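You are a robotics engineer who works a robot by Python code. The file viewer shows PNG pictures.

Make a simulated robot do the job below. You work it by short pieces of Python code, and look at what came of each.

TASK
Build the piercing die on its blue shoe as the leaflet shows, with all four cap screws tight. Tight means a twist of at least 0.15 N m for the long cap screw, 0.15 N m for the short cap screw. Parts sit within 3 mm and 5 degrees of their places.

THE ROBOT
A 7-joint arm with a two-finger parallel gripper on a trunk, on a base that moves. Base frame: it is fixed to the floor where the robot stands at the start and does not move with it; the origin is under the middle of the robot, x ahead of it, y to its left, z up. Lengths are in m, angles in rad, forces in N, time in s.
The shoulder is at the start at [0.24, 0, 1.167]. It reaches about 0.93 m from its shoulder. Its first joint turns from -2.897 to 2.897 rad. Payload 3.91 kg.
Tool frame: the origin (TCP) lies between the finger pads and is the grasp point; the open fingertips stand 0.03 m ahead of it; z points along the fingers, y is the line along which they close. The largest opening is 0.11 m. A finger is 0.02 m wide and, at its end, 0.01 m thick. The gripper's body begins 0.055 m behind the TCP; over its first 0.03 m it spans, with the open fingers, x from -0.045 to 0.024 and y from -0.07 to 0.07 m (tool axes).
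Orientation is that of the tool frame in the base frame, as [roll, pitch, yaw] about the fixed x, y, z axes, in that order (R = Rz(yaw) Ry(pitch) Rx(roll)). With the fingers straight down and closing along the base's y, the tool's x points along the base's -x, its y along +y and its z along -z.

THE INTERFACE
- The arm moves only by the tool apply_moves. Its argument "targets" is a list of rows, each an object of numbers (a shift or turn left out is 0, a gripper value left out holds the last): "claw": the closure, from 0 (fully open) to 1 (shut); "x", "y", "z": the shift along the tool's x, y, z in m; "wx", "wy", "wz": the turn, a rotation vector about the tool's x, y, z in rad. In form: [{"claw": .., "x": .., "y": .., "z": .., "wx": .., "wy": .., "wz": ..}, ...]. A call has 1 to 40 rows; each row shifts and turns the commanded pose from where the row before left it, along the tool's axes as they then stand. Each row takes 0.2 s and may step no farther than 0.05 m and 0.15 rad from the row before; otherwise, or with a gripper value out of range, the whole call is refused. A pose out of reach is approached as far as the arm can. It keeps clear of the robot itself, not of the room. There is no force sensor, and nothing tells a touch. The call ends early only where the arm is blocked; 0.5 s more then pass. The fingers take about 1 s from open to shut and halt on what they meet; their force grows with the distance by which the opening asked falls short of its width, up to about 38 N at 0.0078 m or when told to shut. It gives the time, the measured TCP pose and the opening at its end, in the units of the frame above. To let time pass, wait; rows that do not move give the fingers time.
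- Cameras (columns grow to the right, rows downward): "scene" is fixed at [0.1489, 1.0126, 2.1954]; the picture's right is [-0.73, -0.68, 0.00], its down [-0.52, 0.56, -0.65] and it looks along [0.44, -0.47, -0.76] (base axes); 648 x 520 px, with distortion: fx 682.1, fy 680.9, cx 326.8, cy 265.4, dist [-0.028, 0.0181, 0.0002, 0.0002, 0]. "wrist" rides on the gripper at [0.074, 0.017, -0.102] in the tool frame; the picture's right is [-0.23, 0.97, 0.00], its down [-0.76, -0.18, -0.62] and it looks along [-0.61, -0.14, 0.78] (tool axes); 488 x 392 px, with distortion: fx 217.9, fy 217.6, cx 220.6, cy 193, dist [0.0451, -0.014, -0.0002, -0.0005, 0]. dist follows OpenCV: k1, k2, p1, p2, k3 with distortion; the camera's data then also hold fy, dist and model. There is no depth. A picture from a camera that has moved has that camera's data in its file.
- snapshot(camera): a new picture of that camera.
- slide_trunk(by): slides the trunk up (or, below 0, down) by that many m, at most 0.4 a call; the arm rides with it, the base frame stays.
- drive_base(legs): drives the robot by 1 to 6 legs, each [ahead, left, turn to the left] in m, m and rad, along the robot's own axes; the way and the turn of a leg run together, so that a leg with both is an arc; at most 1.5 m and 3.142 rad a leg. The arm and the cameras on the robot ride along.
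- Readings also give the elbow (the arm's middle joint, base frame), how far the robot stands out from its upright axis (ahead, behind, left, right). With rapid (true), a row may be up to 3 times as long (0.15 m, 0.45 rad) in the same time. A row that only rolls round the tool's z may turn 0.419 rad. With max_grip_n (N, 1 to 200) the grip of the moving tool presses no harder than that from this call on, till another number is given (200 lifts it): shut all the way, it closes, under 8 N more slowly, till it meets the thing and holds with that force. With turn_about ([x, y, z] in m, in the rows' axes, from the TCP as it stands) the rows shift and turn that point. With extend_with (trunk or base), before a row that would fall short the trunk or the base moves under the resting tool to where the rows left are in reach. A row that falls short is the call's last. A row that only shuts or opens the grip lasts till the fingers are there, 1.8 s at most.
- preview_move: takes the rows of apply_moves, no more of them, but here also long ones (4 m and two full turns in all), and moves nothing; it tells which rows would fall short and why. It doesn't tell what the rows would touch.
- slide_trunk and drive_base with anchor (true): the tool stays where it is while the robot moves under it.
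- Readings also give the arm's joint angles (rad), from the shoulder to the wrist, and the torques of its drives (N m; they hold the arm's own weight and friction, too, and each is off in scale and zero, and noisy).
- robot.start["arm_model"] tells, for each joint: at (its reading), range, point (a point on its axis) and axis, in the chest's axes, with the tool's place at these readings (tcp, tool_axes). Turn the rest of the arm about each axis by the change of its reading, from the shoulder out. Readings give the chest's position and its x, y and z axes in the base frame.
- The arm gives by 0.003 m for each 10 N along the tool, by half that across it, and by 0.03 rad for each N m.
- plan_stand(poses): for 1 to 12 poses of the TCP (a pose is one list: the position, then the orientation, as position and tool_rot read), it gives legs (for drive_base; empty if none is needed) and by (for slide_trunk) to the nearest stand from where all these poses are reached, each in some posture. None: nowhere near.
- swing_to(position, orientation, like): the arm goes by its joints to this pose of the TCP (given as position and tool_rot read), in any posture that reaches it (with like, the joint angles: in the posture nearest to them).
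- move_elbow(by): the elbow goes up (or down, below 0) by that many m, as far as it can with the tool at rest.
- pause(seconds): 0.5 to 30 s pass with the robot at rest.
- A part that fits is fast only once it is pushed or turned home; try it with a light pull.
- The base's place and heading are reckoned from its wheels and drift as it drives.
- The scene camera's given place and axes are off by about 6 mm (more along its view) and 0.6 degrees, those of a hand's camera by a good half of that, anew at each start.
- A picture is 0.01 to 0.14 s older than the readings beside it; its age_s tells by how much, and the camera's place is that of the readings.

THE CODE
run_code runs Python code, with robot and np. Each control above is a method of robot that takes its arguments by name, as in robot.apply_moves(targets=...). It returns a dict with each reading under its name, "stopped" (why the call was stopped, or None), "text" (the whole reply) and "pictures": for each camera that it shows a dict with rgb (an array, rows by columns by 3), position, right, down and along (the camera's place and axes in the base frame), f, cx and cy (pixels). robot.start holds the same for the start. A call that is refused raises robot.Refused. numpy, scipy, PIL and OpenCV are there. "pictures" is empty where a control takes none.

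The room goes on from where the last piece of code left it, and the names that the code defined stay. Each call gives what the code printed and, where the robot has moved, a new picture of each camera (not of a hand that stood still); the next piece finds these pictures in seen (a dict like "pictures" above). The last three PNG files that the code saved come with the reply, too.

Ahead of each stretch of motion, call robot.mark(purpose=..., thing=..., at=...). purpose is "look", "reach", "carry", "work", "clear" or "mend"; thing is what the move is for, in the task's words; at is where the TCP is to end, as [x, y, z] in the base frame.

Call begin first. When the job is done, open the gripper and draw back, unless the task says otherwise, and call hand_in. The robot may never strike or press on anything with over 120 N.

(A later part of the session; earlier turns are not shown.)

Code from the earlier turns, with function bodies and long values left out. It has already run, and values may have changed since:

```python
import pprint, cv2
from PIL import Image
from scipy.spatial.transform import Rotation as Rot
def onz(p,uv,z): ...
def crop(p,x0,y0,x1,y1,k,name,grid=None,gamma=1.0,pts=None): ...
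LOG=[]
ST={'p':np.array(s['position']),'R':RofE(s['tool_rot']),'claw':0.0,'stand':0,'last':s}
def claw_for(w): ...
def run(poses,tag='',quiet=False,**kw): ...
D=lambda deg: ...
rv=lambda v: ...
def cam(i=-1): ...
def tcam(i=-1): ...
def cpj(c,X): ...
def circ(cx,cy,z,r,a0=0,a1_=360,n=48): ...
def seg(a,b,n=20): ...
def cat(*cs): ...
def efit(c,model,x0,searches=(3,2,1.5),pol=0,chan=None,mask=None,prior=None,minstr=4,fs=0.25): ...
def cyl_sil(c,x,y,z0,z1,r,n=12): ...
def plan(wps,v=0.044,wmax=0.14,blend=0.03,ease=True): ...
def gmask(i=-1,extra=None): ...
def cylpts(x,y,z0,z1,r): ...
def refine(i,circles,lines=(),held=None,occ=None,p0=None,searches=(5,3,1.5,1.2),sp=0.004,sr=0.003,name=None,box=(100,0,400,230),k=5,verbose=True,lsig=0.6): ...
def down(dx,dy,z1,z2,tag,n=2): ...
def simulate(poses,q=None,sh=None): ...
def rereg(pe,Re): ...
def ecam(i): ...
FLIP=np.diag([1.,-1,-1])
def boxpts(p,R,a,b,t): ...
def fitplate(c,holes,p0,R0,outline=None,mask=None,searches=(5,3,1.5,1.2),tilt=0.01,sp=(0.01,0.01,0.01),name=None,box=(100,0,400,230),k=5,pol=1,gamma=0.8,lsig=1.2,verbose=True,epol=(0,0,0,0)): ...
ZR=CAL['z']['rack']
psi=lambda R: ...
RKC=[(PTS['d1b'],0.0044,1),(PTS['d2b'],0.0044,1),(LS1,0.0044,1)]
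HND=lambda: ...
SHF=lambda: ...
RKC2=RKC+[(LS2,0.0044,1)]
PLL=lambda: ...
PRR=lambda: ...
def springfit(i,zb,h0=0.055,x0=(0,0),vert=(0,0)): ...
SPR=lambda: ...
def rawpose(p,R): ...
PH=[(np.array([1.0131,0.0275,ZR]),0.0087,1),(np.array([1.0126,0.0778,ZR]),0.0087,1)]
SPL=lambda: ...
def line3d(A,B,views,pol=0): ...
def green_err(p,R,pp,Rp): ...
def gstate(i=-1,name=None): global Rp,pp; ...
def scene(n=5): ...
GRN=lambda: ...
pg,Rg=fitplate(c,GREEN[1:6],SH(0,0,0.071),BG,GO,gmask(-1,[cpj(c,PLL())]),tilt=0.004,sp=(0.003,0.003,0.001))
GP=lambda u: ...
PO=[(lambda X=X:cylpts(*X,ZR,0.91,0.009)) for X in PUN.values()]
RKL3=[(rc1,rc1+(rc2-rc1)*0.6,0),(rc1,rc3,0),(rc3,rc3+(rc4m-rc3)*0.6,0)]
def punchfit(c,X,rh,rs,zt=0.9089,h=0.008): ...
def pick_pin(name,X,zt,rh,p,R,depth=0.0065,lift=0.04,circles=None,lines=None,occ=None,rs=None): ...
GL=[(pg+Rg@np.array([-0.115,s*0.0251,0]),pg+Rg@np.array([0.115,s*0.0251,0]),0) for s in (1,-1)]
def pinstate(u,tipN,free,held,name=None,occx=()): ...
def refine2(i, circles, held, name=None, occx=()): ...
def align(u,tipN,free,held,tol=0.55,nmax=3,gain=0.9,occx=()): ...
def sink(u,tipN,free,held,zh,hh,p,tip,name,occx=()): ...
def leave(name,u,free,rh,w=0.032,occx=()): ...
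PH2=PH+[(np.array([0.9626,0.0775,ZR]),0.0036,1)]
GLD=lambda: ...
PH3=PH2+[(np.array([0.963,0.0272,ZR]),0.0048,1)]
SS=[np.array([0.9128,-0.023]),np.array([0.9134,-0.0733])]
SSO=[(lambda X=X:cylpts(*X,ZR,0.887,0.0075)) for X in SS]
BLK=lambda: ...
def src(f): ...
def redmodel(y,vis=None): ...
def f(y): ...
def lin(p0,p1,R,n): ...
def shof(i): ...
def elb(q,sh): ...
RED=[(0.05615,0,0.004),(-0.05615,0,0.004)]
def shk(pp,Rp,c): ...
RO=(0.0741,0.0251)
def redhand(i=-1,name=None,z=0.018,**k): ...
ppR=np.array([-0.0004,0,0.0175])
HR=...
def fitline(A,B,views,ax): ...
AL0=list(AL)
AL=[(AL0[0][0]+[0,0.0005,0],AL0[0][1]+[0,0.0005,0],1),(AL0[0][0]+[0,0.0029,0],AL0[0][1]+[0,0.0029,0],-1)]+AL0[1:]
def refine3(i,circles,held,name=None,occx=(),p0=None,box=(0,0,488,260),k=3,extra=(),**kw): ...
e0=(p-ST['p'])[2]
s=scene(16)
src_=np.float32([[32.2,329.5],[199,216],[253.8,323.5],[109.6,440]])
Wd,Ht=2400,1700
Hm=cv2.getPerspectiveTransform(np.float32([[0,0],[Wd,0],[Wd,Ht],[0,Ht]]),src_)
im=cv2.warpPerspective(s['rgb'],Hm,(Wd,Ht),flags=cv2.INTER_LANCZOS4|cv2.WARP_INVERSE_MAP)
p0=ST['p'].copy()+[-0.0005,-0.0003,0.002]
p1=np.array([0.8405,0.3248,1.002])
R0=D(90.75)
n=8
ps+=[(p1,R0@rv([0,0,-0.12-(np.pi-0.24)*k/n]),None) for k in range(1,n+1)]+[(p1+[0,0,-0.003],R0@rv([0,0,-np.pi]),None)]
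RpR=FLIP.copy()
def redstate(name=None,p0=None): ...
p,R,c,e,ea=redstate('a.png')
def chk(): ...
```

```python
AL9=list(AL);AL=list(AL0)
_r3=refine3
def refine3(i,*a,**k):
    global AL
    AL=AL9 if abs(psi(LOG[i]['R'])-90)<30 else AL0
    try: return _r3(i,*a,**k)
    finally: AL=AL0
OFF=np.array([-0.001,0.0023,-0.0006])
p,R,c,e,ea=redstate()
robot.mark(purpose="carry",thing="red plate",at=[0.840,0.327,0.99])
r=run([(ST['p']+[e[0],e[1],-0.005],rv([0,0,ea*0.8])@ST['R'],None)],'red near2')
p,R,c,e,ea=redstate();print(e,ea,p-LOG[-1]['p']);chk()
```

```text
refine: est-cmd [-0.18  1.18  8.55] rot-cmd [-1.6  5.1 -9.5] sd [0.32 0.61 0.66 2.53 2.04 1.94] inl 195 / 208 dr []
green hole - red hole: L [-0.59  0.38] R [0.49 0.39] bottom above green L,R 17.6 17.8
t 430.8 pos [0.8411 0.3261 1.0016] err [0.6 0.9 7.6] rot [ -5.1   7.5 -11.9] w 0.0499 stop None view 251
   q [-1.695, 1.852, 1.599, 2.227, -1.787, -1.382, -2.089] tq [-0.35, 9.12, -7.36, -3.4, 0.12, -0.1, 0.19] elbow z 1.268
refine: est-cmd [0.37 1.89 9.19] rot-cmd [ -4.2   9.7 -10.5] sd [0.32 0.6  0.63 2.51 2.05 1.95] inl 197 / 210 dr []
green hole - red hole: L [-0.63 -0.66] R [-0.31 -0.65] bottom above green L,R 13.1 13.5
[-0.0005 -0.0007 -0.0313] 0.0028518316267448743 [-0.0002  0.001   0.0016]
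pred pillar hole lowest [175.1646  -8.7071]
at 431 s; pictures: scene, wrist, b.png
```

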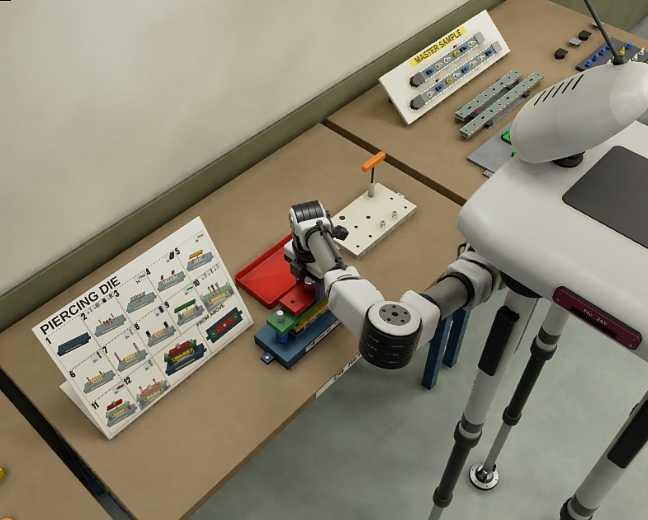

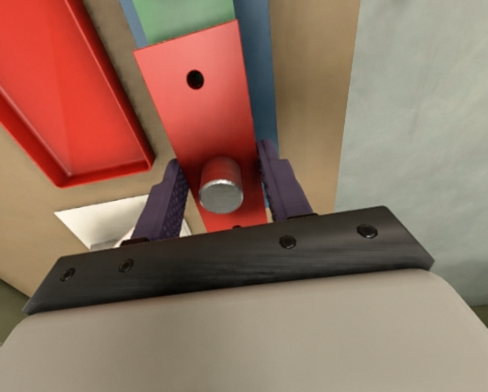

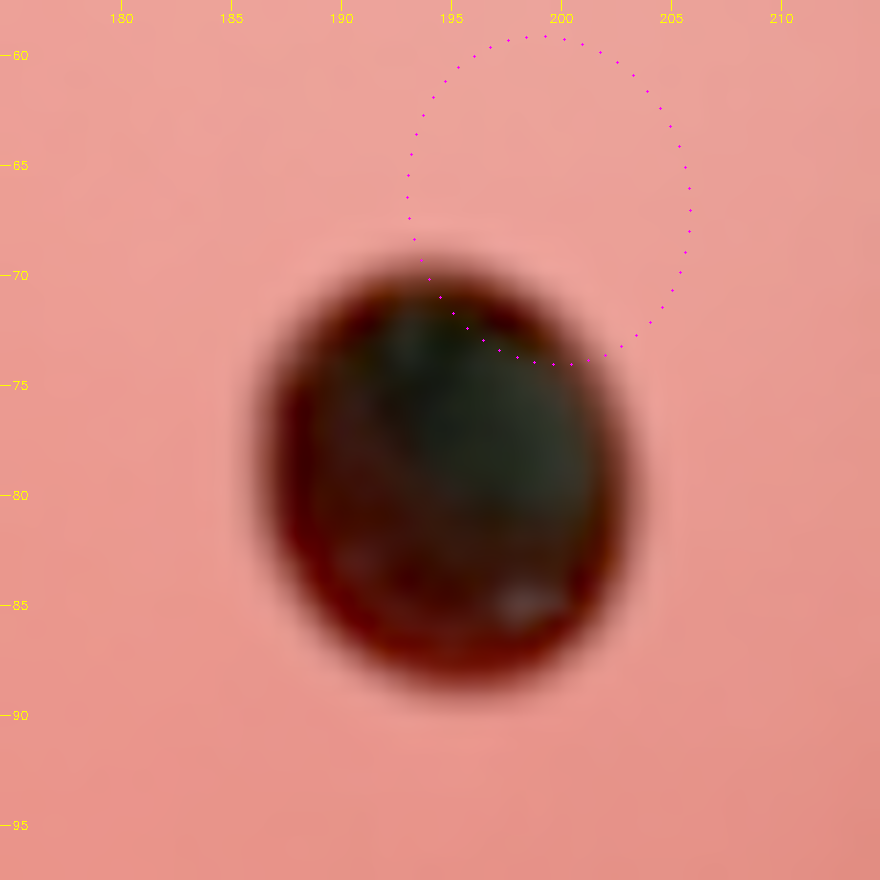

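```python
o=lambda idx:np.array([LOG[i]['pe']-LOG[i]['p'] for i in idx])*1e3
print('270',o([211,212,213,214,215,216,217,222,223,224,225,226,227,228]).round(1),o([211,212,213,214,215,216,217,222,223,224,225,226,227,228]).mean(0))
print('90',o([233,234,235,236,237]).round(1),o([233,234,235,236,237]).mean(0))
print('now 90',o([246,247,248,249]).round(1))
V2=[211,212,213,214,215,216,217,222,223,224,225,226,227,228]
ci=ecam(228)
AL2=[fitline(AL0[0][0],AL0[0][1],V2,1),fitline(AL0[1][0],AL0[1][1],V2,1),fitline(AL0[2][0],AL0[2][1],V2,0)]
```

```text
270 [[ 3.  -0.6  0. ]
 [ 2.9 -0.7 -0.8]
 [ 1.6  0.8 -0.3]
 [ 2.3 -0.4  0.1]
 [ 2.4  1.1 -0.1]
 [ 1.5  0.1 -0.8]
 [ 1.3  0.5 -0.3]
 [ 2.9 -0.5  1.1]
 [ 1.3 -0.6  0.3]
 [ 2.5 -0.3 -0.2]
 [ 2.2 -0.4  0.2]
 [ 1.8 -0.6  1. ]
 [ 3.1 -1.4  0.2]
 [ 1.6 -1.6 -0.4]] [ 2.1673 -0.3186  0.0067]
90 [[ 3.1 -0.4 -0.1]
 [ 1.3 -1.  -1.4]
 [ 1.3 -0.5 -0.1]
 [ 1.8  0.5  0.5]
 [-0.8 -0.8 -0.3]] [ 1.3536 -0.4424 -0.2858]
now 90 [[-0.8  2.3 -0.9]
 [-0.3  2.4 -0.7]
 [ 0.   3.6 -0.3]
 [ 0.1  3.5 -0.5]]
[ 0.2103  0.1403 -0.0796] [(40, np.float64(-0.03)), (39, np.float64(-0.03)), (38, np.float64(-0.03)), (39, np.float64(-0.03)), (40, np.float64(0.03)), (33, np.float64(-0.03)), (39, np.float64(0.05)), (39, np.float64(0.02)), (40, np.float64(0.01)), (40, np.float64(0.03)), (40, np.float64(0.01)), (40, np.float64(-0.02)), (40, np.float64(-0.0)), (40, np.float64(0.03))]
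[ 0.2879  0.3126 -0.6198] [(40, np.float64(0.03)), (40, np.float64(-0.05)), (40, np.float64(0.0)), (40, np.float64(0.05)), (40, np.float64(-0.04)), (40, np.float64(-0.09)), (40, np.float64(0.03)), (40, np.float64(0.04)), (40, np.float64(0.03)), (40, np.float64(0.03)), (40, np.float64(0.02)), (40, np.float64(0.04)), (40, np.float64(0.02)), (40, np.float64(0.03))]
[ 0.0912 -0.4188 -0.5064] [(36, np.float64(0.02)), (35, np.float64(-0.06)), (35, np.float64(0.03)), (35, np.float64(-0.06)), (35, np.float64(0.01)), (35, np.float64(-0.07)), (35, np.float64(0.01)), (39, np.float64(-0.01)), (40, np.float64(-0.01)), (40, np.float64(-0.04)), (40, np.float64(0.02)), (40, np.float64(0.1)), (39, np.float64(-0.01)), (40, np.float64(0.0))]
at 431 s; pictures: none, as the robot has not moved
```

```python
c=cam(-1)
TL2=[fitline([1.0640,0.24,0.878],[1.0630,0.36,0.878],V2,0),fitline([0.9375,0.22,0.851],[0.9357,0.36,0.851],V2,0)]
AL0=AL2+TL2;AL=AL0
for i in (250,251):
    p,R,c=refine3(i,[],HR,'a.png');print((p-LOG[i]['p'])*1e3)
    p,R,c=refine3(i,[],HR,None,sp=np.array([0.003,0.003,0.0004]),sr=0.0015);print((p-LOG[i]['p'])*1e3)
p,R,c,e,ea=redstate()
```

```text
[-0.8281  0.1521 -0.288 ] [(27, np.float64(-0.07)), (25, np.float64(0.08)), (25, np.float64(-0.03)), (23, np.float64(0.06)), (15, np.float64(0.11)), (11, np.float64(0.06)), (22, np.float64(0.06)), (34, np.float64(-0.31)), (34, np.float64(-0.15)), (34, np.float64(0.16)), (33, np.float64(0.08)), (23, np.float64(-0.03)), (20, np.float64(-0.09)), (32, np.float64(0.11))]
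[-0.4788  0.5012 -0.2493] [(34, np.float64(-0.07)), (33, np.float64(0.02)), (33, np.float64(-0.05)), (33, np.float64(0.02)), (32, np.float64(-0.02)), (31, np.float64(0.1)), (32, np.float64(0.0)), (40, np.float64(-0.1)), (40, np.float64(-0.04)), (40, np.float64(0.09)), (40, np.float64(0.04)), (40, np.float64(-0.04)), (39, np.float64(-0.04)), (40, np.float64(0.05))]
refine: est-cmd [-0.11  1.67  7.64] rot-cmd [-2.1  6.6 -7.9] sd [0.27 0.48 0.24 2.28 1.28 1.58] inl 294 / 308 dr []
[-1.4027  1.7742 -0.9626]
refine: est-cmd [-0.18  1.68  7.72] rot-cmd [-2.   6.2 -8.4] sd [0.22 0.36 0.19 1.37 1.   1.12] inl 293 / 308 dr []
[-1.4713  1.7756 -0.8819]
refine: est-cmd [0.42 2.58 7.98] rot-cmd [-5.5 11.6 -8. ] sd [0.27 0.47 0.23 2.27 1.3  1.59] inl 295 / 306 dr []
[-0.1967  1.6719  0.3822]
refine: est-cmd [0.21 2.66 7.78] rot-cmd [-5.2 10.3 -8.8] sd [0.23 0.36 0.2  1.37 1.06 1.2 ] inl 289 / 306 dr []
[-0.4101  1.7527  0.1816]
refine: est-cmd [0.42 2.58 7.98] rot-cmd [-5.5 11.6 -8. ] sd [0.27 0.47 0.23 2.27 1.3  1.59] inl 295 / 306 dr []
green hole - red hole: L [-0.5  -1.32] R [-0.46 -1.33] bottom above green L,R 11.8 12.4
at 431 s; pictures: a.png
```

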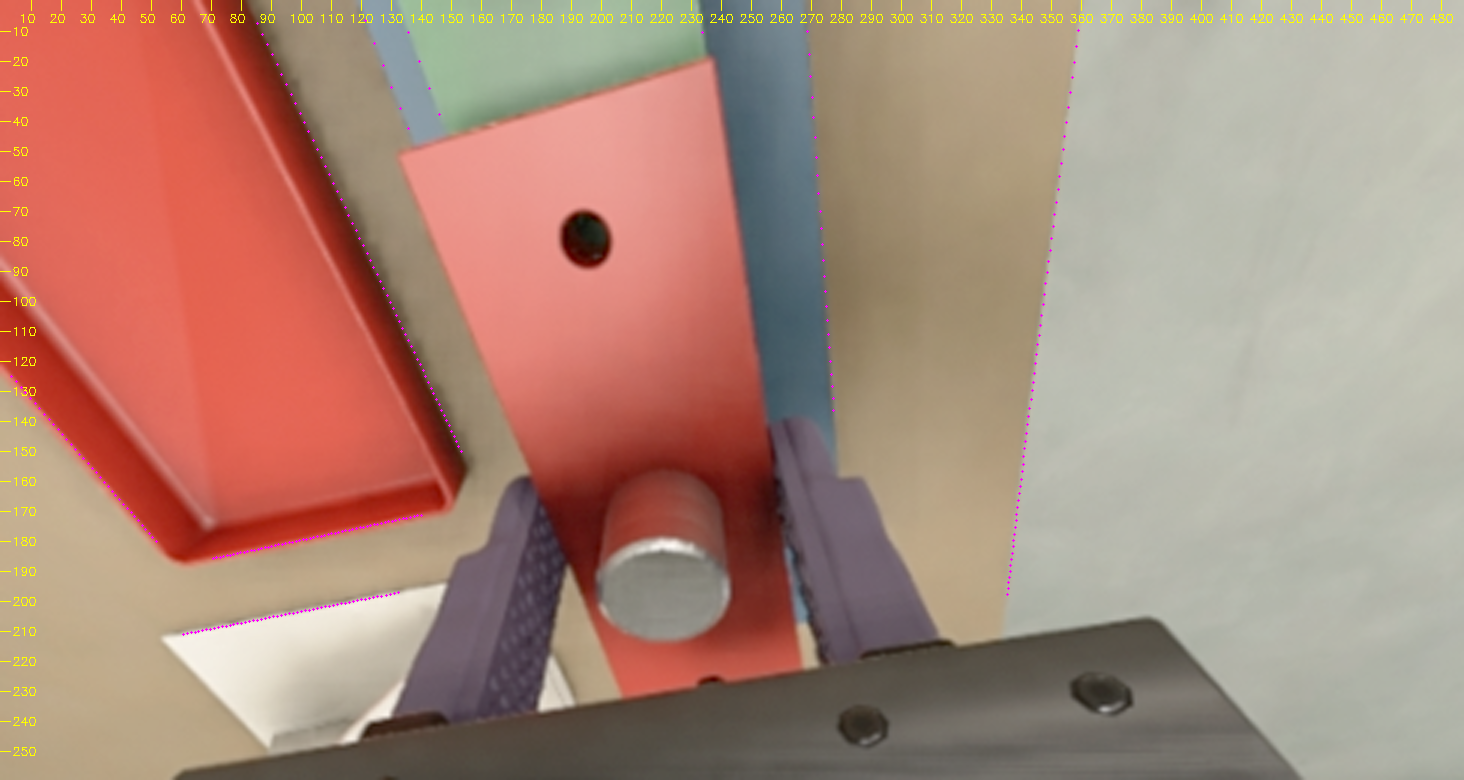

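```python
OFF=np.array([-0.0008,0.0018,-0.0003])
r=run([(ST['p']+[-0.0004,-0.0014,0],rv([0.004,-0.008,0])@ST['R'],None)],'red adj2')
p,R,c,e,ea=redstate();e0=(p-ST['p'])[2]
if np.hypot(*e[:2])<0.0009:
    r=down(e[0]*700,e[1]*700,1.5,7,'red in2',n=2)
    p,R,c,e,ea=redstate();print('rise',((p-ST['p'])[2]-e0)*1e3);chk()
```

```text
t 431.4 pos [0.8417 0.3246 1.0014] err [1.6 0.8 7.4] rot [-2.   7.5 -3.9] w 0.0499 stop None view 252
   q [-1.695, 1.855, 1.597, 2.238, -1.778, -1.377, -2.107] tq [-0.33, 9.6, -7.22, -3.03, 0.17, -0.15, 0.26] elbow z 1.2696
refine: est-cmd [1.03 2.23 7.31] rot-cmd [-2.6 11.6 -0.3] sd [0.27 0.47 0.23 2.27 1.3  1.58] inl 291 / 305 dr []
green hole - red hole: L [-0.42  0.31] R [-1.24  0.3 ] bottom above green L,R 11.5 11.4
t 432.7 pos [0.8395 0.3237 0.9944] err [ 0.  -0.3  7.4] rot [-2.   7.5 -5.9] w 0.0499 stop None view 253
   q [-1.695, 1.847, 1.613, 2.241, -1.763, -1.37, -2.108] tq [-0.57, 9.1, -7.19, -3.4, 0.16, -0.13, 0.27] elbow z 1.2646
refine: est-cmd [0.83 1.57 8.24] rot-cmd [-2.6 10.5 -3.3] sd [0.26 0.46 0.22 2.23 1.26 1.55] inl 294 / 307 dr []
green hole - red hole: L [0.17 0.75] R [-0.31  0.75] bottom above green L,R 5.4 5.3
rise 0.9272360086134412
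pred pillar hole lowest [174.1712  -7.0487]
at 433 s; pictures: scene, wrist, b.png
```

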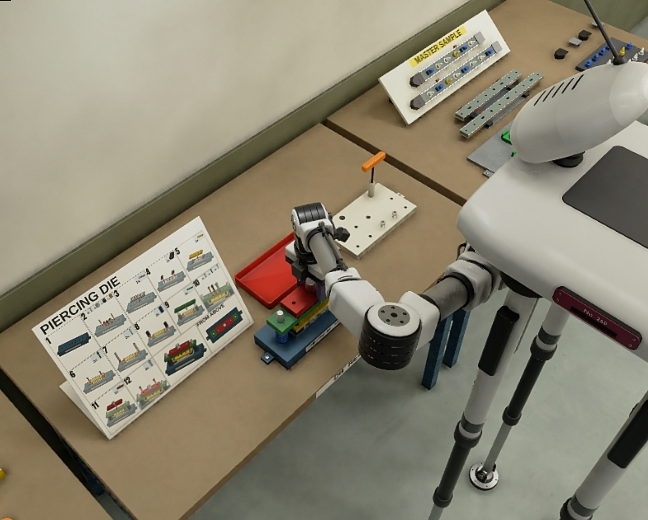

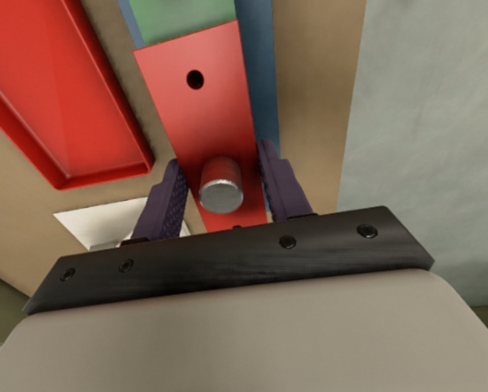

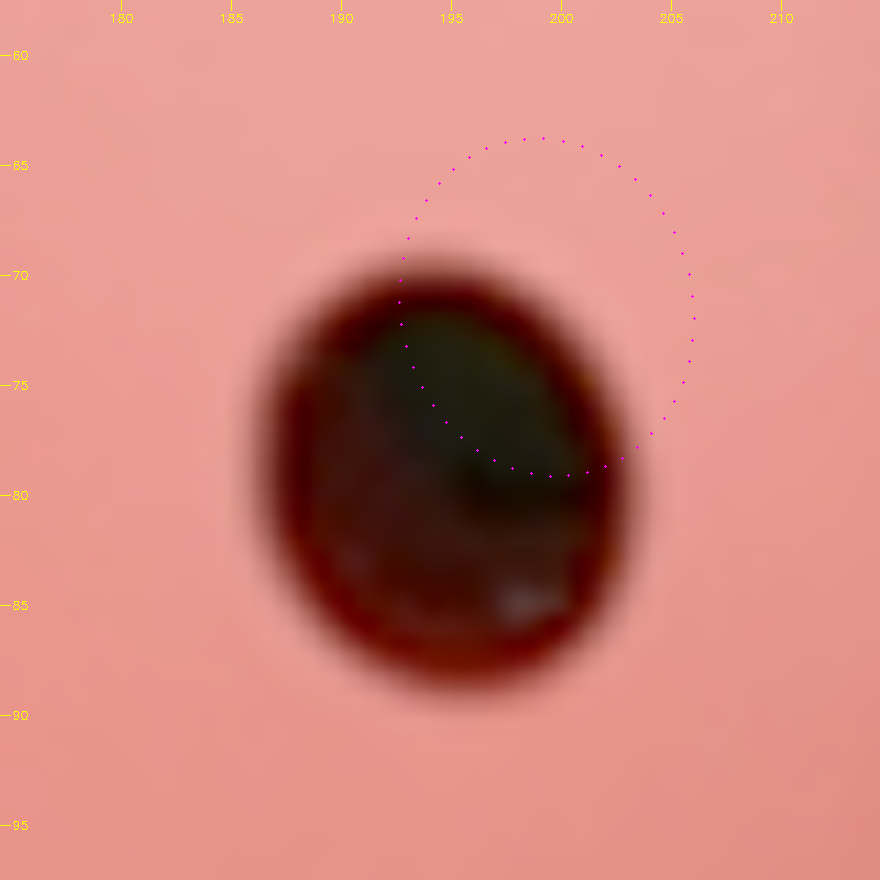

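```python
r=down(0,0.4,2,6.6,'red in3',n=2)
p,R,c,e,ea=redstate();print('rise',((p-ST['p'])[2]-e0)*1e3)
pp,Rp=redhand(z=0.0175)
crop(c,120,0,260,100,9,'a.png',10,gamma=0.8,pts=cpj(c,np.vstack([seg(*g[:2],100)[0] for g in GL]+[circ(*GP(-0.09827),0.008)[0]])))
```

```text
t 433.5 pos [0.8406 0.3242 0.991 ] err [ 1.1 -0.2 10.6] rot [-6.9  4.4 -3.9] w 0.0499 stop None view 254
   q [-1.695, 1.836, 1.621, 2.241, -1.751, -1.363, -2.11] tq [0.3, 8.75, -6.27, -2.55, -0.11, -0.16, 0.31] elbow z 1.264
refine: est-cmd [0.95 1.93 9.88] rot-cmd [-7.3  7.6 -1.8] sd [0.27 0.45 0.22 2.22 1.31 1.55] inl 284 / 301 dr []
green hole - red hole: L [0.08 0.08] R [-0.57  0.07] bottom above green L,R 0.2 0.6
rise 2.570540251618181
plate p [-0.0007 -0.0001  0.0179] drot(mrad) [-7.7  8.2 -0.4] sd [ 0.25  0.23  1.46 12.45  5.8   1.17] inl 89 / 92 dia [8.78 8.  ] outline [-0.14 -0.1 ]
at 434 s; pictures: scene, wrist, a.png
```

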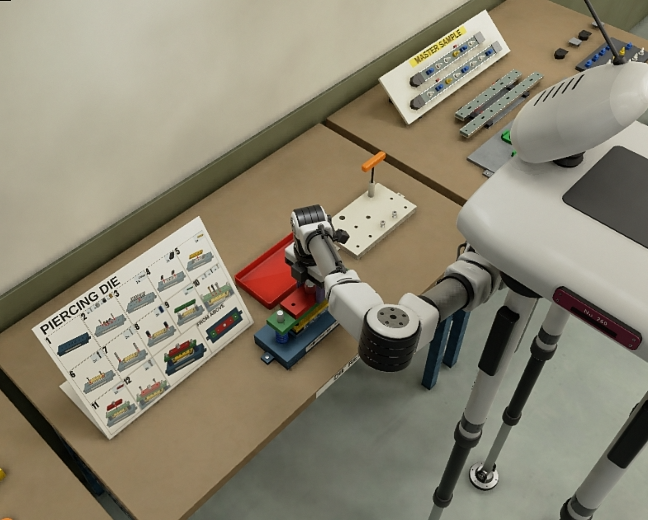

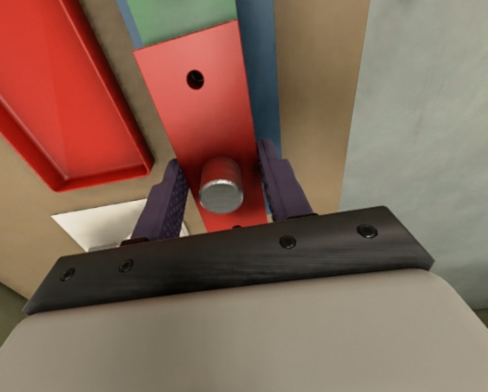

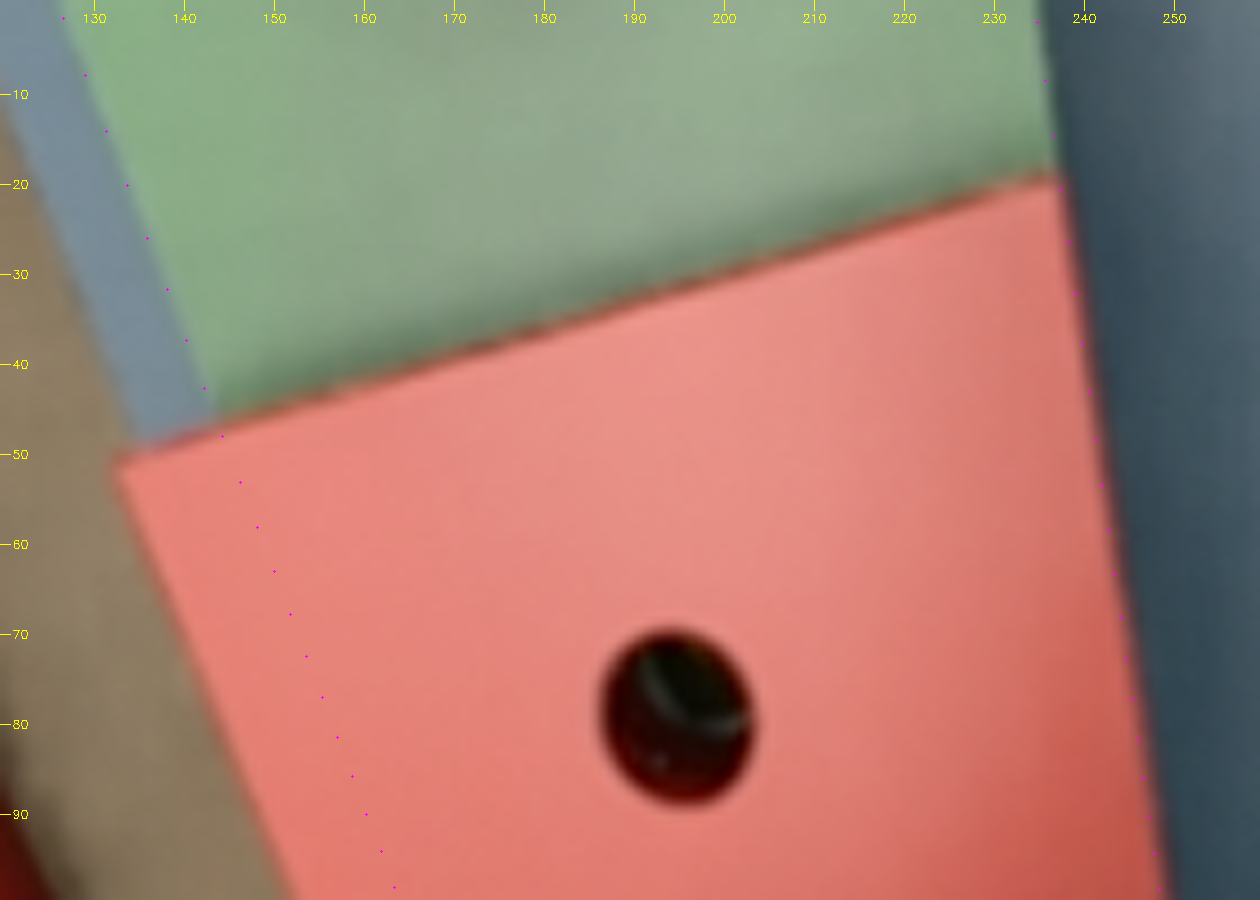

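```python
robot.mark(purpose="clear",thing="red plate",at=[0.840,0.327,1.045])
p0=ST['p'].copy()
r=run([(p0+[0,0,0.0015],ST['R'],claw_for(0.066)),(p0+[0,0,0.0015],ST['R'],None),(p0+[0,0,0.002],ST['R'],None),(p0+[0,0,0.02],ST['R'],None),(p0+[0,0,0.06],ST['R'],None)],'red left')
ZRD=pg[2]+0.018
REDB=lambda:boxpts(pg+[0,0,0.018],Rg,0.0745,0.0255,0.018)
SHK=lambda:cylpts(pg[0],pg[1],ZRD,ZRD+0.029,0.0135)
p,R,c=refine3(-1,[],None,'a.png',occx=[REDB,SHK])
pr,Rr=fitplate(c,RED,pg+[0,0,0.018],Rg,RO,gmask(-1,[cpj(c,SHK())]),lsig=0.4,tilt=0.003,sp=(0.002,0.002,0.001),name='b.png',box=(130,0,300,210),k=5)
print((pr-pg)*1e3,Rot.from_matrix(Rr@Rg.T).as_rotvec()*1e3)
```

```text
t 435.2 pos [0.8387 0.3233 1.0492] err [-0.8 -1.1  8.8] rot [-5.9  3.4 -5.9] w 0.0659 stop None view 255
   q [-1.724, 1.904, 1.484, 2.213, -1.89, -1.436, -2.072] tq [0.32, 7.33, -4.6, -3.67, 0.15, -0.1, 0.25] elbow z 1.2912
refine: est-cmd [-0.18  2.38  8.2 ] rot-cmd [-7.6  6.6 -1.7] sd [0.27 0.6  0.24 2.28 1.19 1.14] inl 414 / 420 dr []
plate p [0.8401 0.3272 0.9717] drot(mrad) [-1.  14.4  7.2] sd [0.06 0.08 0.42 3.09 4.99 0.82] inl 182 / 184 dia [8.66 8.15] outline [-0.09  0.03]
[-0.1083  0.4662 17.3628] [14.3852  1.1658  7.1711]
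at 435 s; pictures: scene, wrist, a.png, b.png
```

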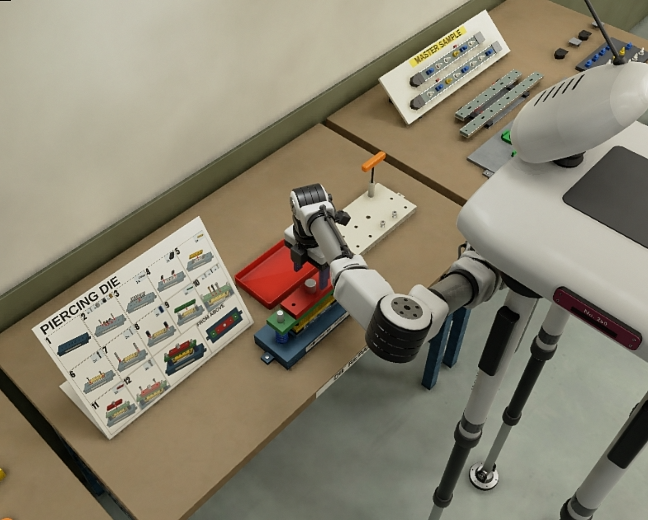

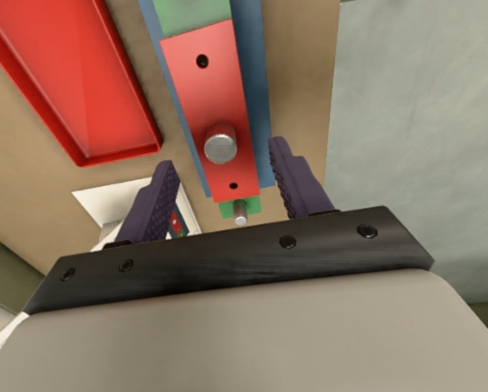

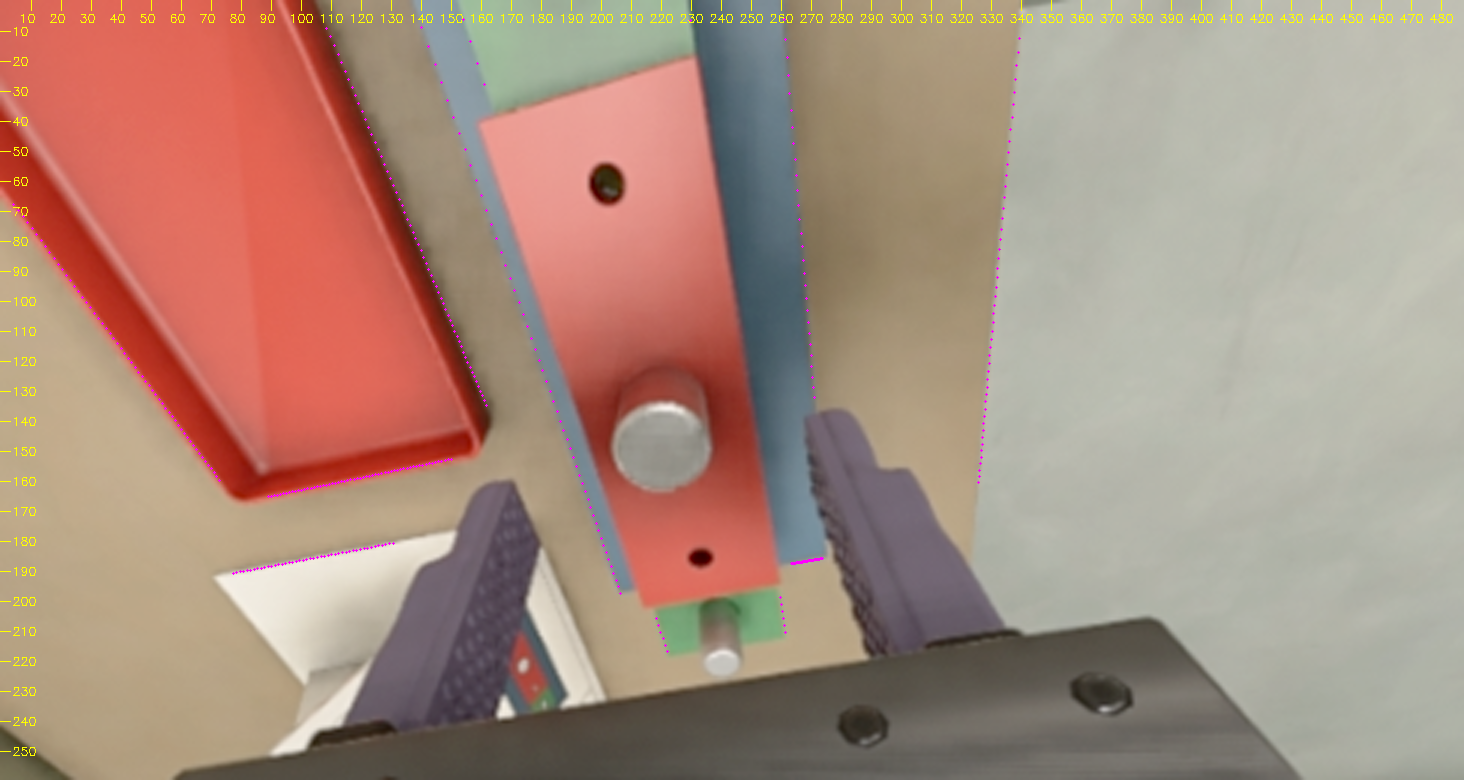

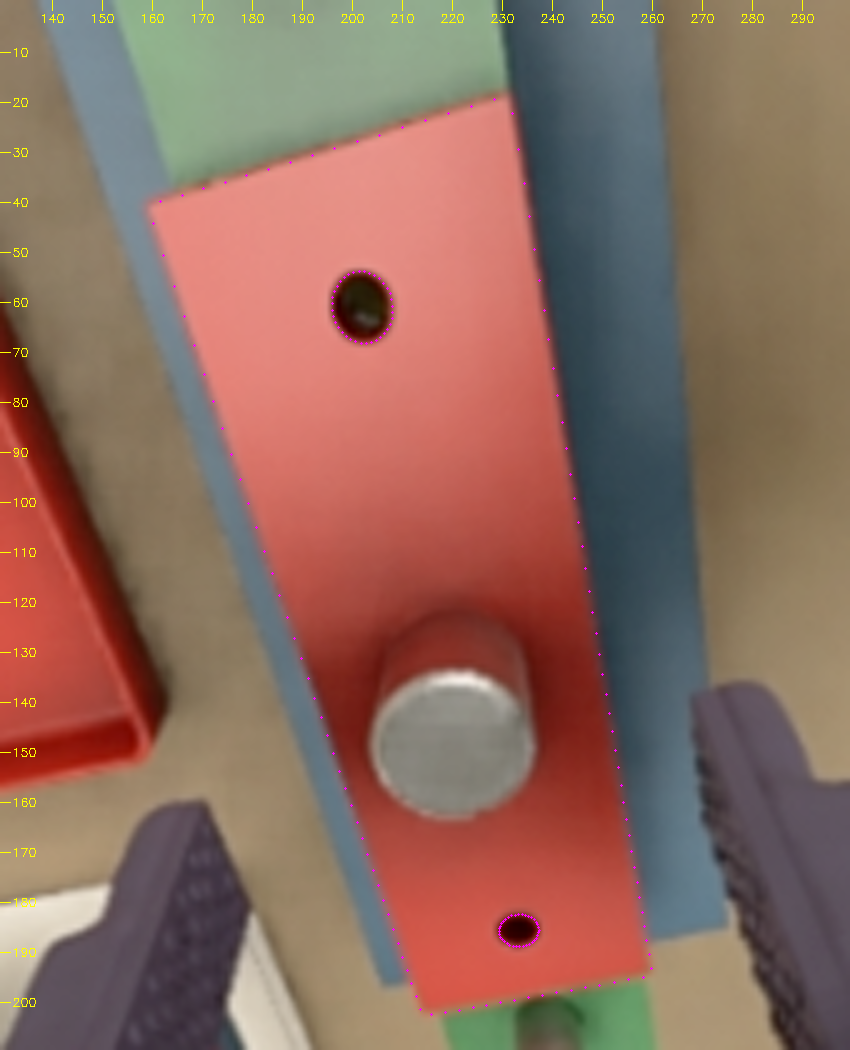

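```python
for i in range(89,142):
    L_=LOG[i];print(i,L_['tag'],'cp',np.round(L_['cp'],4),'pe',np.round(L_.get('pe',L_['p']*np.nan),4),'psi',round(psi(L_['R'])),'w',L_['w'],'j7',L_['q'][6])
print(RKC,RKC2,PH,PH2,PH3,RKL3,len(PO))
```

```text
89 ye rel cp [0.8398 0.3278 0.9368] pe [0.8406 0.3274 0.9374] psi 90 w 0.0658 j7 0.897
90 ls1 hover cp [ 0.9138 -0.1234  0.955 ] pe [ 0.9149 -0.1259  0.9551] psi 200 w 0.032 j7 -1.845
91 ls1 grasp cp [ 0.913  -0.121   0.9255] pe [ 0.9141 -0.1232  0.926 ] psi 200 w 0.032 j7 -1.857
92 ls1 closed cp [ 0.9133 -0.121   0.9245] pe [nan nan nan] psi 200 w 0.0119 j7 -1.857
93 ls1 lifted cp [ 0.9133 -0.121   0.9695] pe [nan nan nan] psi 200 w 0.0116 j7 -1.838
94 ls1 hover cp [0.8285 0.2659 0.9918] pe [0.829  0.2652 0.9933] psi 290 w 0.0116 j7 -2.742
95 ls1 in1 cp [0.8281 0.2669 0.9718] pe [0.8288 0.2655 0.9739] psi 290 w 0.0116 j7 -2.758
96 ls1 in2 cp [0.8278 0.2675 0.9508] pe [0.8284 0.2661 0.9545] psi 290 w 0.0117 j7 -2.77
97 ls1 turn a cp [0.8278 0.2675 0.9508] pe [0.828  0.2663 0.953 ] psi 129 w 0.0115 j7 0.044
98 ls1 turn b cp [0.8278 0.2675 0.9493] pe [0.8284 0.2658 0.9528] psi 328 w 0.0115 j7 2.841
99 ls1 back1 cp [0.8278 0.2669 0.9508] pe [0.8282 0.2662 0.9523] psi 292 w 0.0213 j7 -2.798
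100 ls1 stroke2 cp [0.8278 0.2669 0.9493] pe [0.8283 0.2659 0.9511] psi 328 w 0.0119 j7 2.843
101 ls1 back2 cp [0.8278 0.2669 0.9499] pe [0.8284 0.2662 0.9512] psi 292 w 0.0206 j7 -2.8
102 ls1 stroke3 cp [0.8278 0.2669 0.9486] pe [0.8283 0.266  0.9513] psi 328 w 0.0119 j7 2.838
103 ls1 back3 cp [0.8278 0.2669 0.9497] pe [0.8277 0.2665 0.9506] psi 292 w 0.0205 j7 -2.801
104 ls1 stroke4 cp [0.8278 0.2669 0.9488] pe [0.8277 0.2661 0.9501] psi 328 w 0.0105 j7 2.84
105 ls1 left cp [0.8278 0.2669 0.9688] pe [0.8272 0.2659 0.9702] psi 328 w 0.0213 j7 2.85
106 ls2 hover cp [ 0.9627 -0.1211  0.985 ] pe [ 0.9643 -0.125   0.9871] psi 355 w 0.0326 j7 1.868
107 ls2 grasp cp [ 0.9627 -0.1192  0.9235] pe [ 0.9634 -0.1213  0.9237] psi 355 w 0.0326 j7 1.854
108 ls2 closed cp [ 0.9625 -0.1211  0.9235] pe [ 0.9631 -0.1228  0.9249] psi 355 w 0.012 j7 1.852
109 ls2 lifted cp [ 0.9625 -0.1211  0.9885] pe [ 0.9632 -0.1235  0.9903] psi 355 w 0.012 j7 1.868
110 ls2 hover cp [0.8276 0.3881 0.9908] pe [0.8272 0.3884 0.9922] psi 313 w 0.012 j7 -2.759
111 ls2 in1 cp [0.8271 0.3886 0.9708] pe [0.827  0.3888 0.9736] psi 313 w 0.012 j7 -2.766
112 ls2 in2 cp [0.8268 0.3889 0.9503] pe [0.8264 0.3894 0.9528] psi 313 w 0.0119 j7 -2.779
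113 ls2 stroke1 cp [0.8276 0.388  0.9488] pe [0.8266 0.3886 0.9506] psi 351 w 0.0118 j7 2.822
114 ls2 back1 cp [0.8276 0.388  0.95  ] pe [0.8277 0.3874 0.9507] psi 314 w 0.0206 j7 -2.787
115 ls2 stroke2 cp [0.8276 0.3884 0.9491] pe [0.8281 0.3884 0.9491] psi 351 w 0.0119 j7 2.82
116 ls2 back2 cp [0.8276 0.3884 0.95  ] pe [0.8281 0.3885 0.951 ] psi 314 w 0.021 j7 -2.782
117 ls2 stroke3 cp [0.8276 0.3884 0.9491] pe [0.8278 0.3884 0.9491] psi 351 w 0.0116 j7 2.822
118 ls2 back3 cp [0.8276 0.3884 0.95  ] pe [0.8277 0.3885 0.9503] psi 313 w 0.0213 j7 -2.782
119 ls2 stroke4 cp [0.8276 0.3884 0.9491] pe [0.8267 0.3885 0.95  ] psi 352 w 0.0105 j7 2.819
120 ls2 left cp [0.8276 0.3884 0.9671] pe [0.8267 0.3883 0.9673] psi 352 w 0.0406 j7 2.822
121 ls2 left cp [0.8276 0.3884 0.9671] pe [0.8267 0.3883 0.9673] psi 352 w 0.0406 j7 2.822
122 key hover cp [ 1.0131 -0.0902  1.04  ] pe [ 1.0164 -0.0901  1.0418] psi 91 w 0.0406 j7 0.374
123 key grasp cp [ 1.0109 -0.0927  0.9765] pe [nan nan nan] psi 91 w 0.0406 j7 0.346
124 key closed cp [ 1.0128 -0.0927  0.9765] pe [ 1.0147 -0.092   0.9776] psi 91 w 0.0173 j7 0.351
125 key lifted cp [ 1.0128 -0.0927  1.0515] pe [nan nan nan] psi 91 w 0.0173 j7 0.374
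126 key over sR cp [0.8285 0.2659 1.068 ] pe [0.8287 0.2641 1.071 ] psi 297 w 0.0173 j7 -2.81
127 key over sR cp [0.8285 0.2659 1.068 ] pe [0.8287 0.2641 1.0709] psi 297 w 0.0173 j7 -2.81
128 key hover sR cp [0.8288 0.2678 1.0464] pe [nan nan nan] psi 297 w 0.0173 j7 -2.817
129 k cp [0.8288 0.2678 1.0464] pe [0.8294 0.2665 1.0491] psi 297 w 0.0173 j7 -2.817
130 key in sR cp [0.8284 0.2675 1.0389] pe [0.8285 0.2662 1.0438] psi 297 w 0.0173 j7 -2.824
131 key turn sR cp [0.8284 0.2675 1.0397] pe [0.8289 0.2671 1.0437] psi 168 w 0.0175 j7 -0.649
132 key turn sR cp [0.8284 0.2675 1.0397] pe [0.8284 0.2657 1.0429] psi 129 w 0.0175 j7 0.024
133 key nip sR cp [0.8284 0.2675 1.0397] pe [nan nan nan] psi 124 w 0.0175 j7 0.103
134 key out cp [0.8284 0.2675 1.0557] pe [nan nan nan] psi 126 w 0.0171 j7 0.072
135 key over sL cp [0.8279 0.3886 1.047 ] pe [nan nan nan] psi 266 w 0.0171 j7 -1.937
136 k cp [0.8279 0.3886 1.047 ] pe [0.8253 0.3873 1.0492] psi 266 w 0.0171 j7 -1.937
137 key adj sL cp [0.8298 0.3895 1.046 ] pe [0.8272 0.3878 1.0481] psi 266 w 0.0171 j7 -1.937
138 key in sL cp [0.83   0.3899 1.04  ] pe [0.828  0.3889 1.0445] psi 266 w 0.0171 j7 -1.934
139 key turn sL cp [0.8297 0.3899 1.0403] pe [nan nan nan] psi 174 w 0.0174 j7 -0.36
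140 key turn sL cp [0.8297 0.3899 1.0403] pe [0.8284 0.39   1.0426] psi 61 w 0.0174 j7 1.597
141 key nip sL cp [0.8297 0.3899 1.0403] pe [0.8283 0.3899 1.0426] psi 53 w 0.0178 j7 1.742
[(array([0.912 , 0.0772, 0.8689]), 0.0044, 1), (array([0.9128, 0.0269, 0.8689]), 0.0044, 1), (array([ 0.914 , -0.1234,  0.8689]), 0.0044, 1)] [(array([0.912 , 0.0772, 0.8689]), 0.0044, 1), (array([0.9128, 0.0269, 0.8689]), 0.0044, 1), (array([ 0.914 , -0.1234,  0.8689]), 0.0044, 1), (array([ 0.964 , -0.123 ,  0.8689]), 0.0044, 1)] [(array([1.0131, 0.0275, 0.8689]), 0.0087, 1), (array([1.0126, 0.0778, 0.8689]), 0.0087, 1)] [(array([1.0131, 0.0275, 0.8689]), 0.0087, 1), (array([1.0126, 0.0778, 0.8689]), 0.0087, 1), (array([0.9626, 0.0775, 0.8689]), 0.0036, 1)] [(array([1.0131, 0.0275, 0.8689]), 0.0087, 1), (array([1.0126, 0.0778, 0.8689]), 0.0087, 1), (array([0.9626, 0.0775, 0.8689]), 0.0036, 1), (array([0.963 , 0.0272, 0.8689]), 0.0048, 1)] [(array([0.8919, 0.1023, 0.8689]), array([ 0.893 , -0.0483,  0.8689]), 0), (array([0.8919, 0.1023, 0.8689]), array([1.0324, 0.1043, 0.8689]), 0), (array([1.0324, 0.1043, 0.8689]), array([ 1.0337, -0.0467,  0.8689]), 0)] 3
at 435 s; pictures: none, as the robot has not moved
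```

```python
PRD=pr.copy();RRD=rv([0,0,0.0072])@Rg
p,R,c=refine3(-1,[],None,None,occx=[REDB,SHK])
rereg(p,R);OFF=np.zeros(3)
ST['R']=ST['R'].copy();print(ST['R'].round(4))
robot.mark(purpose="reach",thing="short cap screw",at=[0.913,-0.023,0.911])
Rt=rv([0.003,-0.004,0])
ps=plan([(np.array([0.868,0.17,1.035]),Rt@D(262),claw_for(0.032)),(np.array([0.905,0.0,0.975]),Rt@D(251),None),(np.array([0.9128,-0.023,0.945]),Rt@D(250),None)])
simulate(ps)
r=run(ps,'ss1 hover')
p,R,c=refine(-1,RKC2+PH3,RKL3,occ=[HND,SHF]+SSO,p0=LOG[-1]['p'],name='a.png',box=(0,0,488,260),k=3)
```

```text
refine: est-cmd [-0.18  2.38  8.2 ] rot-cmd [-7.6  6.6 -1.7] sd [0.27 0.6  0.24 2.28 1.19 1.14] inl 414 / 420 dr []
rereg yaw 0.0183 -0.0017
[[ 0.0191 -0.9998  0.008 ]
 [-0.9998 -0.019   0.004 ]
 [-0.0038 -0.0081 -1.    ]]
sim q [-0.66  1.85  1.78  2.12 -1.7  -1.25 -2.63] elbow [0.823 0.31  1.259] min clear [0.29  0.256 0.269 0.249 0.167 0.243] err 0.0
t 437.7 pos [ 0.9129 -0.0224  0.9473] err [0.1 0.6 2.3] rot [-4.1  3.8  1.1] w 0.0317 stop None view 256
   q [-0.67, 1.787, 1.745, 2.114, -1.67, -1.309, -2.632] tq [0.35, 8.44, -5.33, -1.87, 0.11, -0.17, 0.2] elbow z 1.2385
refine: est-cmd [-1.68 -1.84  1.95] rot-cmd [-6.1  4.8  5.8] sd [0.21 0.2  0.2  1.7  2.57 0.88] inl 134 / 134 dr [ 0.   -0.07  0.07  0.09  0.   -0.   -0.04 -0.09]
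at 438 s; pictures: scene, wrist, a.png
```

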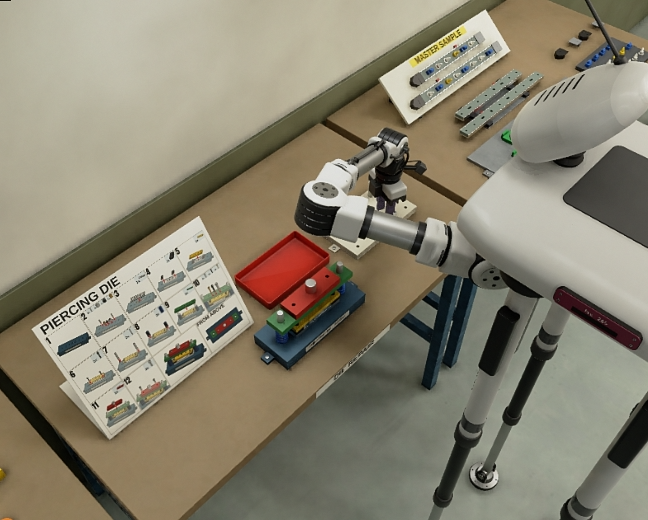

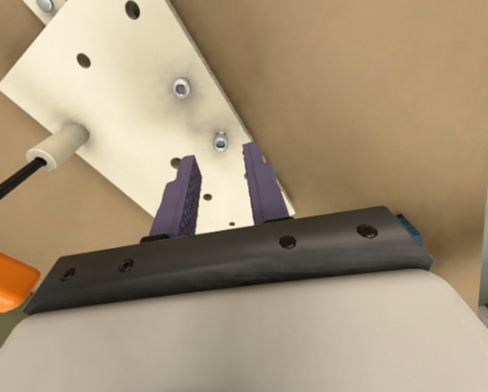

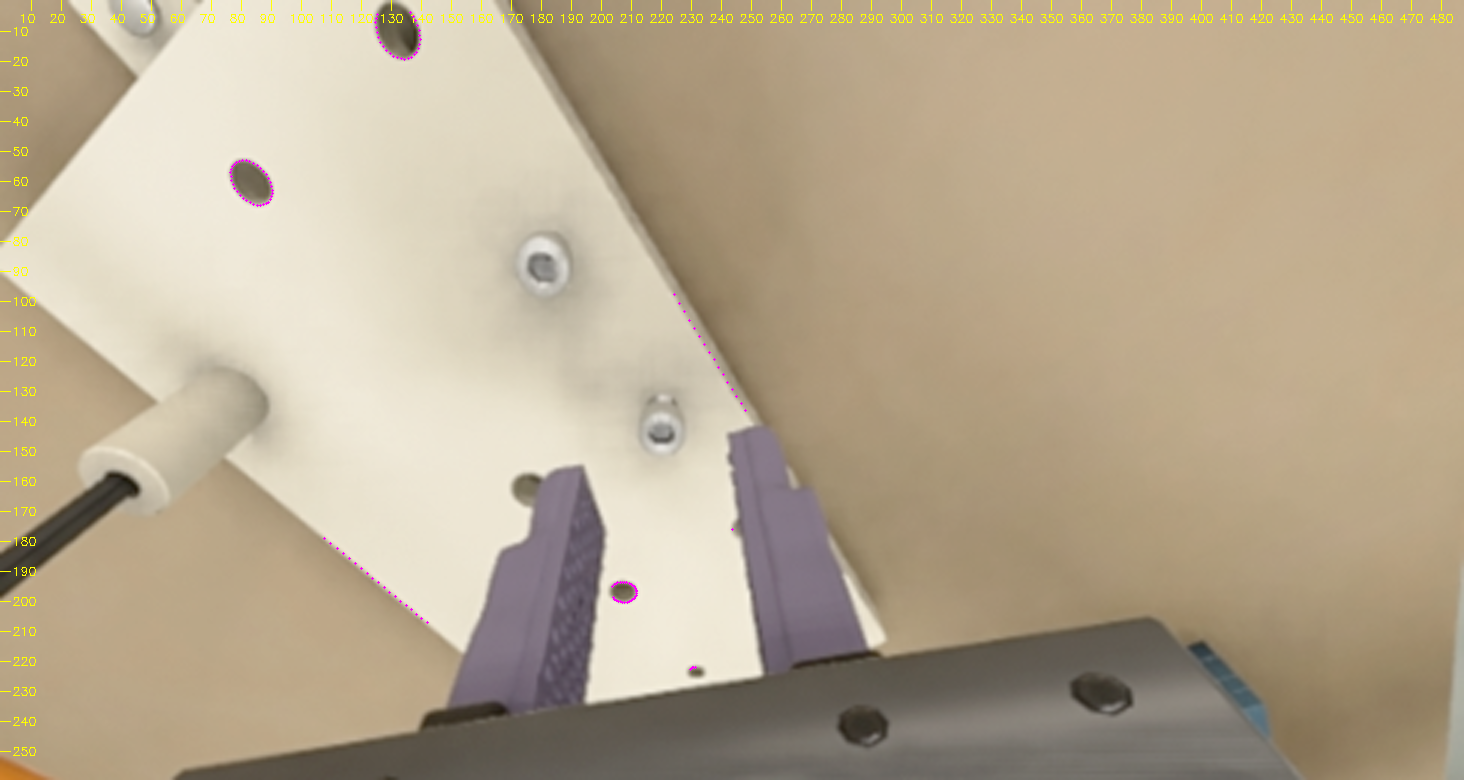

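```python
def ssfit(c,X,zt=0.8855,r0=0.0063):
    a=np.degrees(np.arctan2(c['position'][1]-X[1],c['position'][0]-X[0]))
    def m(y): return cat(circ(y[0],y[1],y[2],y[3],a+95,a+265,24),*cyl_sil(c,y[0],y[1],y[2]-0.007,y[2]-0.001,y[3],4)[0],circ(y[0],y[1],ZR,0.0043,a-60,a+60,12))
    xx,inf=efit(c,m,[*X,zt,r0],searches=(3,2,1.5),prior=lambda y:[(y[3]-r0)*2e3,(y[2]-zt)*300]);print('screw',xx,'rms %.2f'%inf['rms'],inf['n'],inf['N']);return xx,inf
xx,inf=ssfit(c,SS[0]);crop(c,195,115,245,165,18,'a.png',10,gamma=1.5,pts=inf['uv'])
print(onz(c,(220,143.7),0.8855),onz(c,(180.5,88.6),0.8855))
```

```text
screw [ 0.9129 -0.0234  0.8859  0.0066] rms 0.12 22 44
[ 0.9127 -0.024   0.8855] [ 0.9132 -0.0736  0.8855]
at 438 s; pictures: a.png
```

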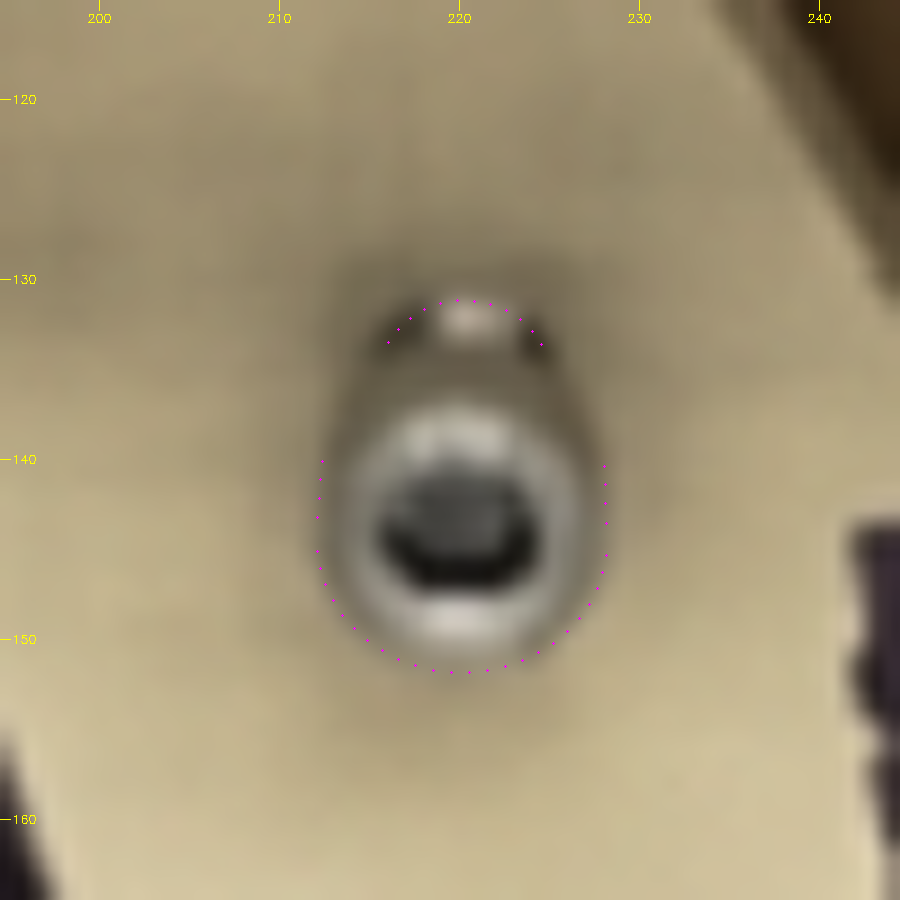

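```python
X=np.array([0.9128,-0.0236]);zt=0.8857
d=(X-(p+R@np.array([0,-0.0002,0.028]))[:2])*1e3;H=(p[2]-(zt-0.0055+0.031))*1e3;print(d,H)
r=down(d[0],d[1],H*0.5,H,'ss1 grasp',n=2)
p,R,c=refine(-1,RKC2+PH3,RKL3,occ=[HND,SHF]+SSO,p0=LOG[-1]['p']+[-0.0018,-0.0024,0])
tc=tcam();z=p[2]-zt
print('head in tool (pred)',R.T@(np.r_[X,zt]-p))
def sockfit(tc,z,x0=(0,0)):
    xx,inf=efit(tc,lambda y:circ(y[0],y[1],z,y[2],n=36),[*x0,0.0035],searches=(3,2,1.5),pol=-1,prior=lambda y:[(y[2]-0.0035)*1e3]);return xx,inf
xx,inf=sockfit(tc,z);print('socket',xx,inf['rms'],inf['n'])
crop(tc,190,130,250,190,15,'a.png',10,gamma=1.3,pts=np.vstack([inf['uv'],cpj(tc,circ(0,0,z,0.0065)[0])]))
```

```text
[1.515  1.3995] 35.745288655196994
t 438.7 pos [ 0.9152 -0.0222  0.9107] err [ 0.9 -0.6  1.4] rot [-3.   6.8 -1.9] w 0.0317 stop None view 257
   q [-0.656, 1.73, 1.817, 2.098, -1.588, -1.278, -2.634] tq [-0.81, 9.38, -5.13, -0.82, 0.06, -0.12, 0.23] elbow z 1.2192
refine: est-cmd [-0.69 -1.82  1.13] rot-cmd [-2.8  7.4 -3. ] sd [0.11 0.14 0.16 1.48 2.41 0.91] inl 116 / 118 dr [-0.    0.    0.11  0.07  0.    0.    0.   -0.02]
head in tool (pred) [0.0004 0.0006 0.0247]
socket [0.0005 0.0005 0.0032] 0.13806278701724906 36
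at 439 s; pictures: scene, wrist, a.png
```

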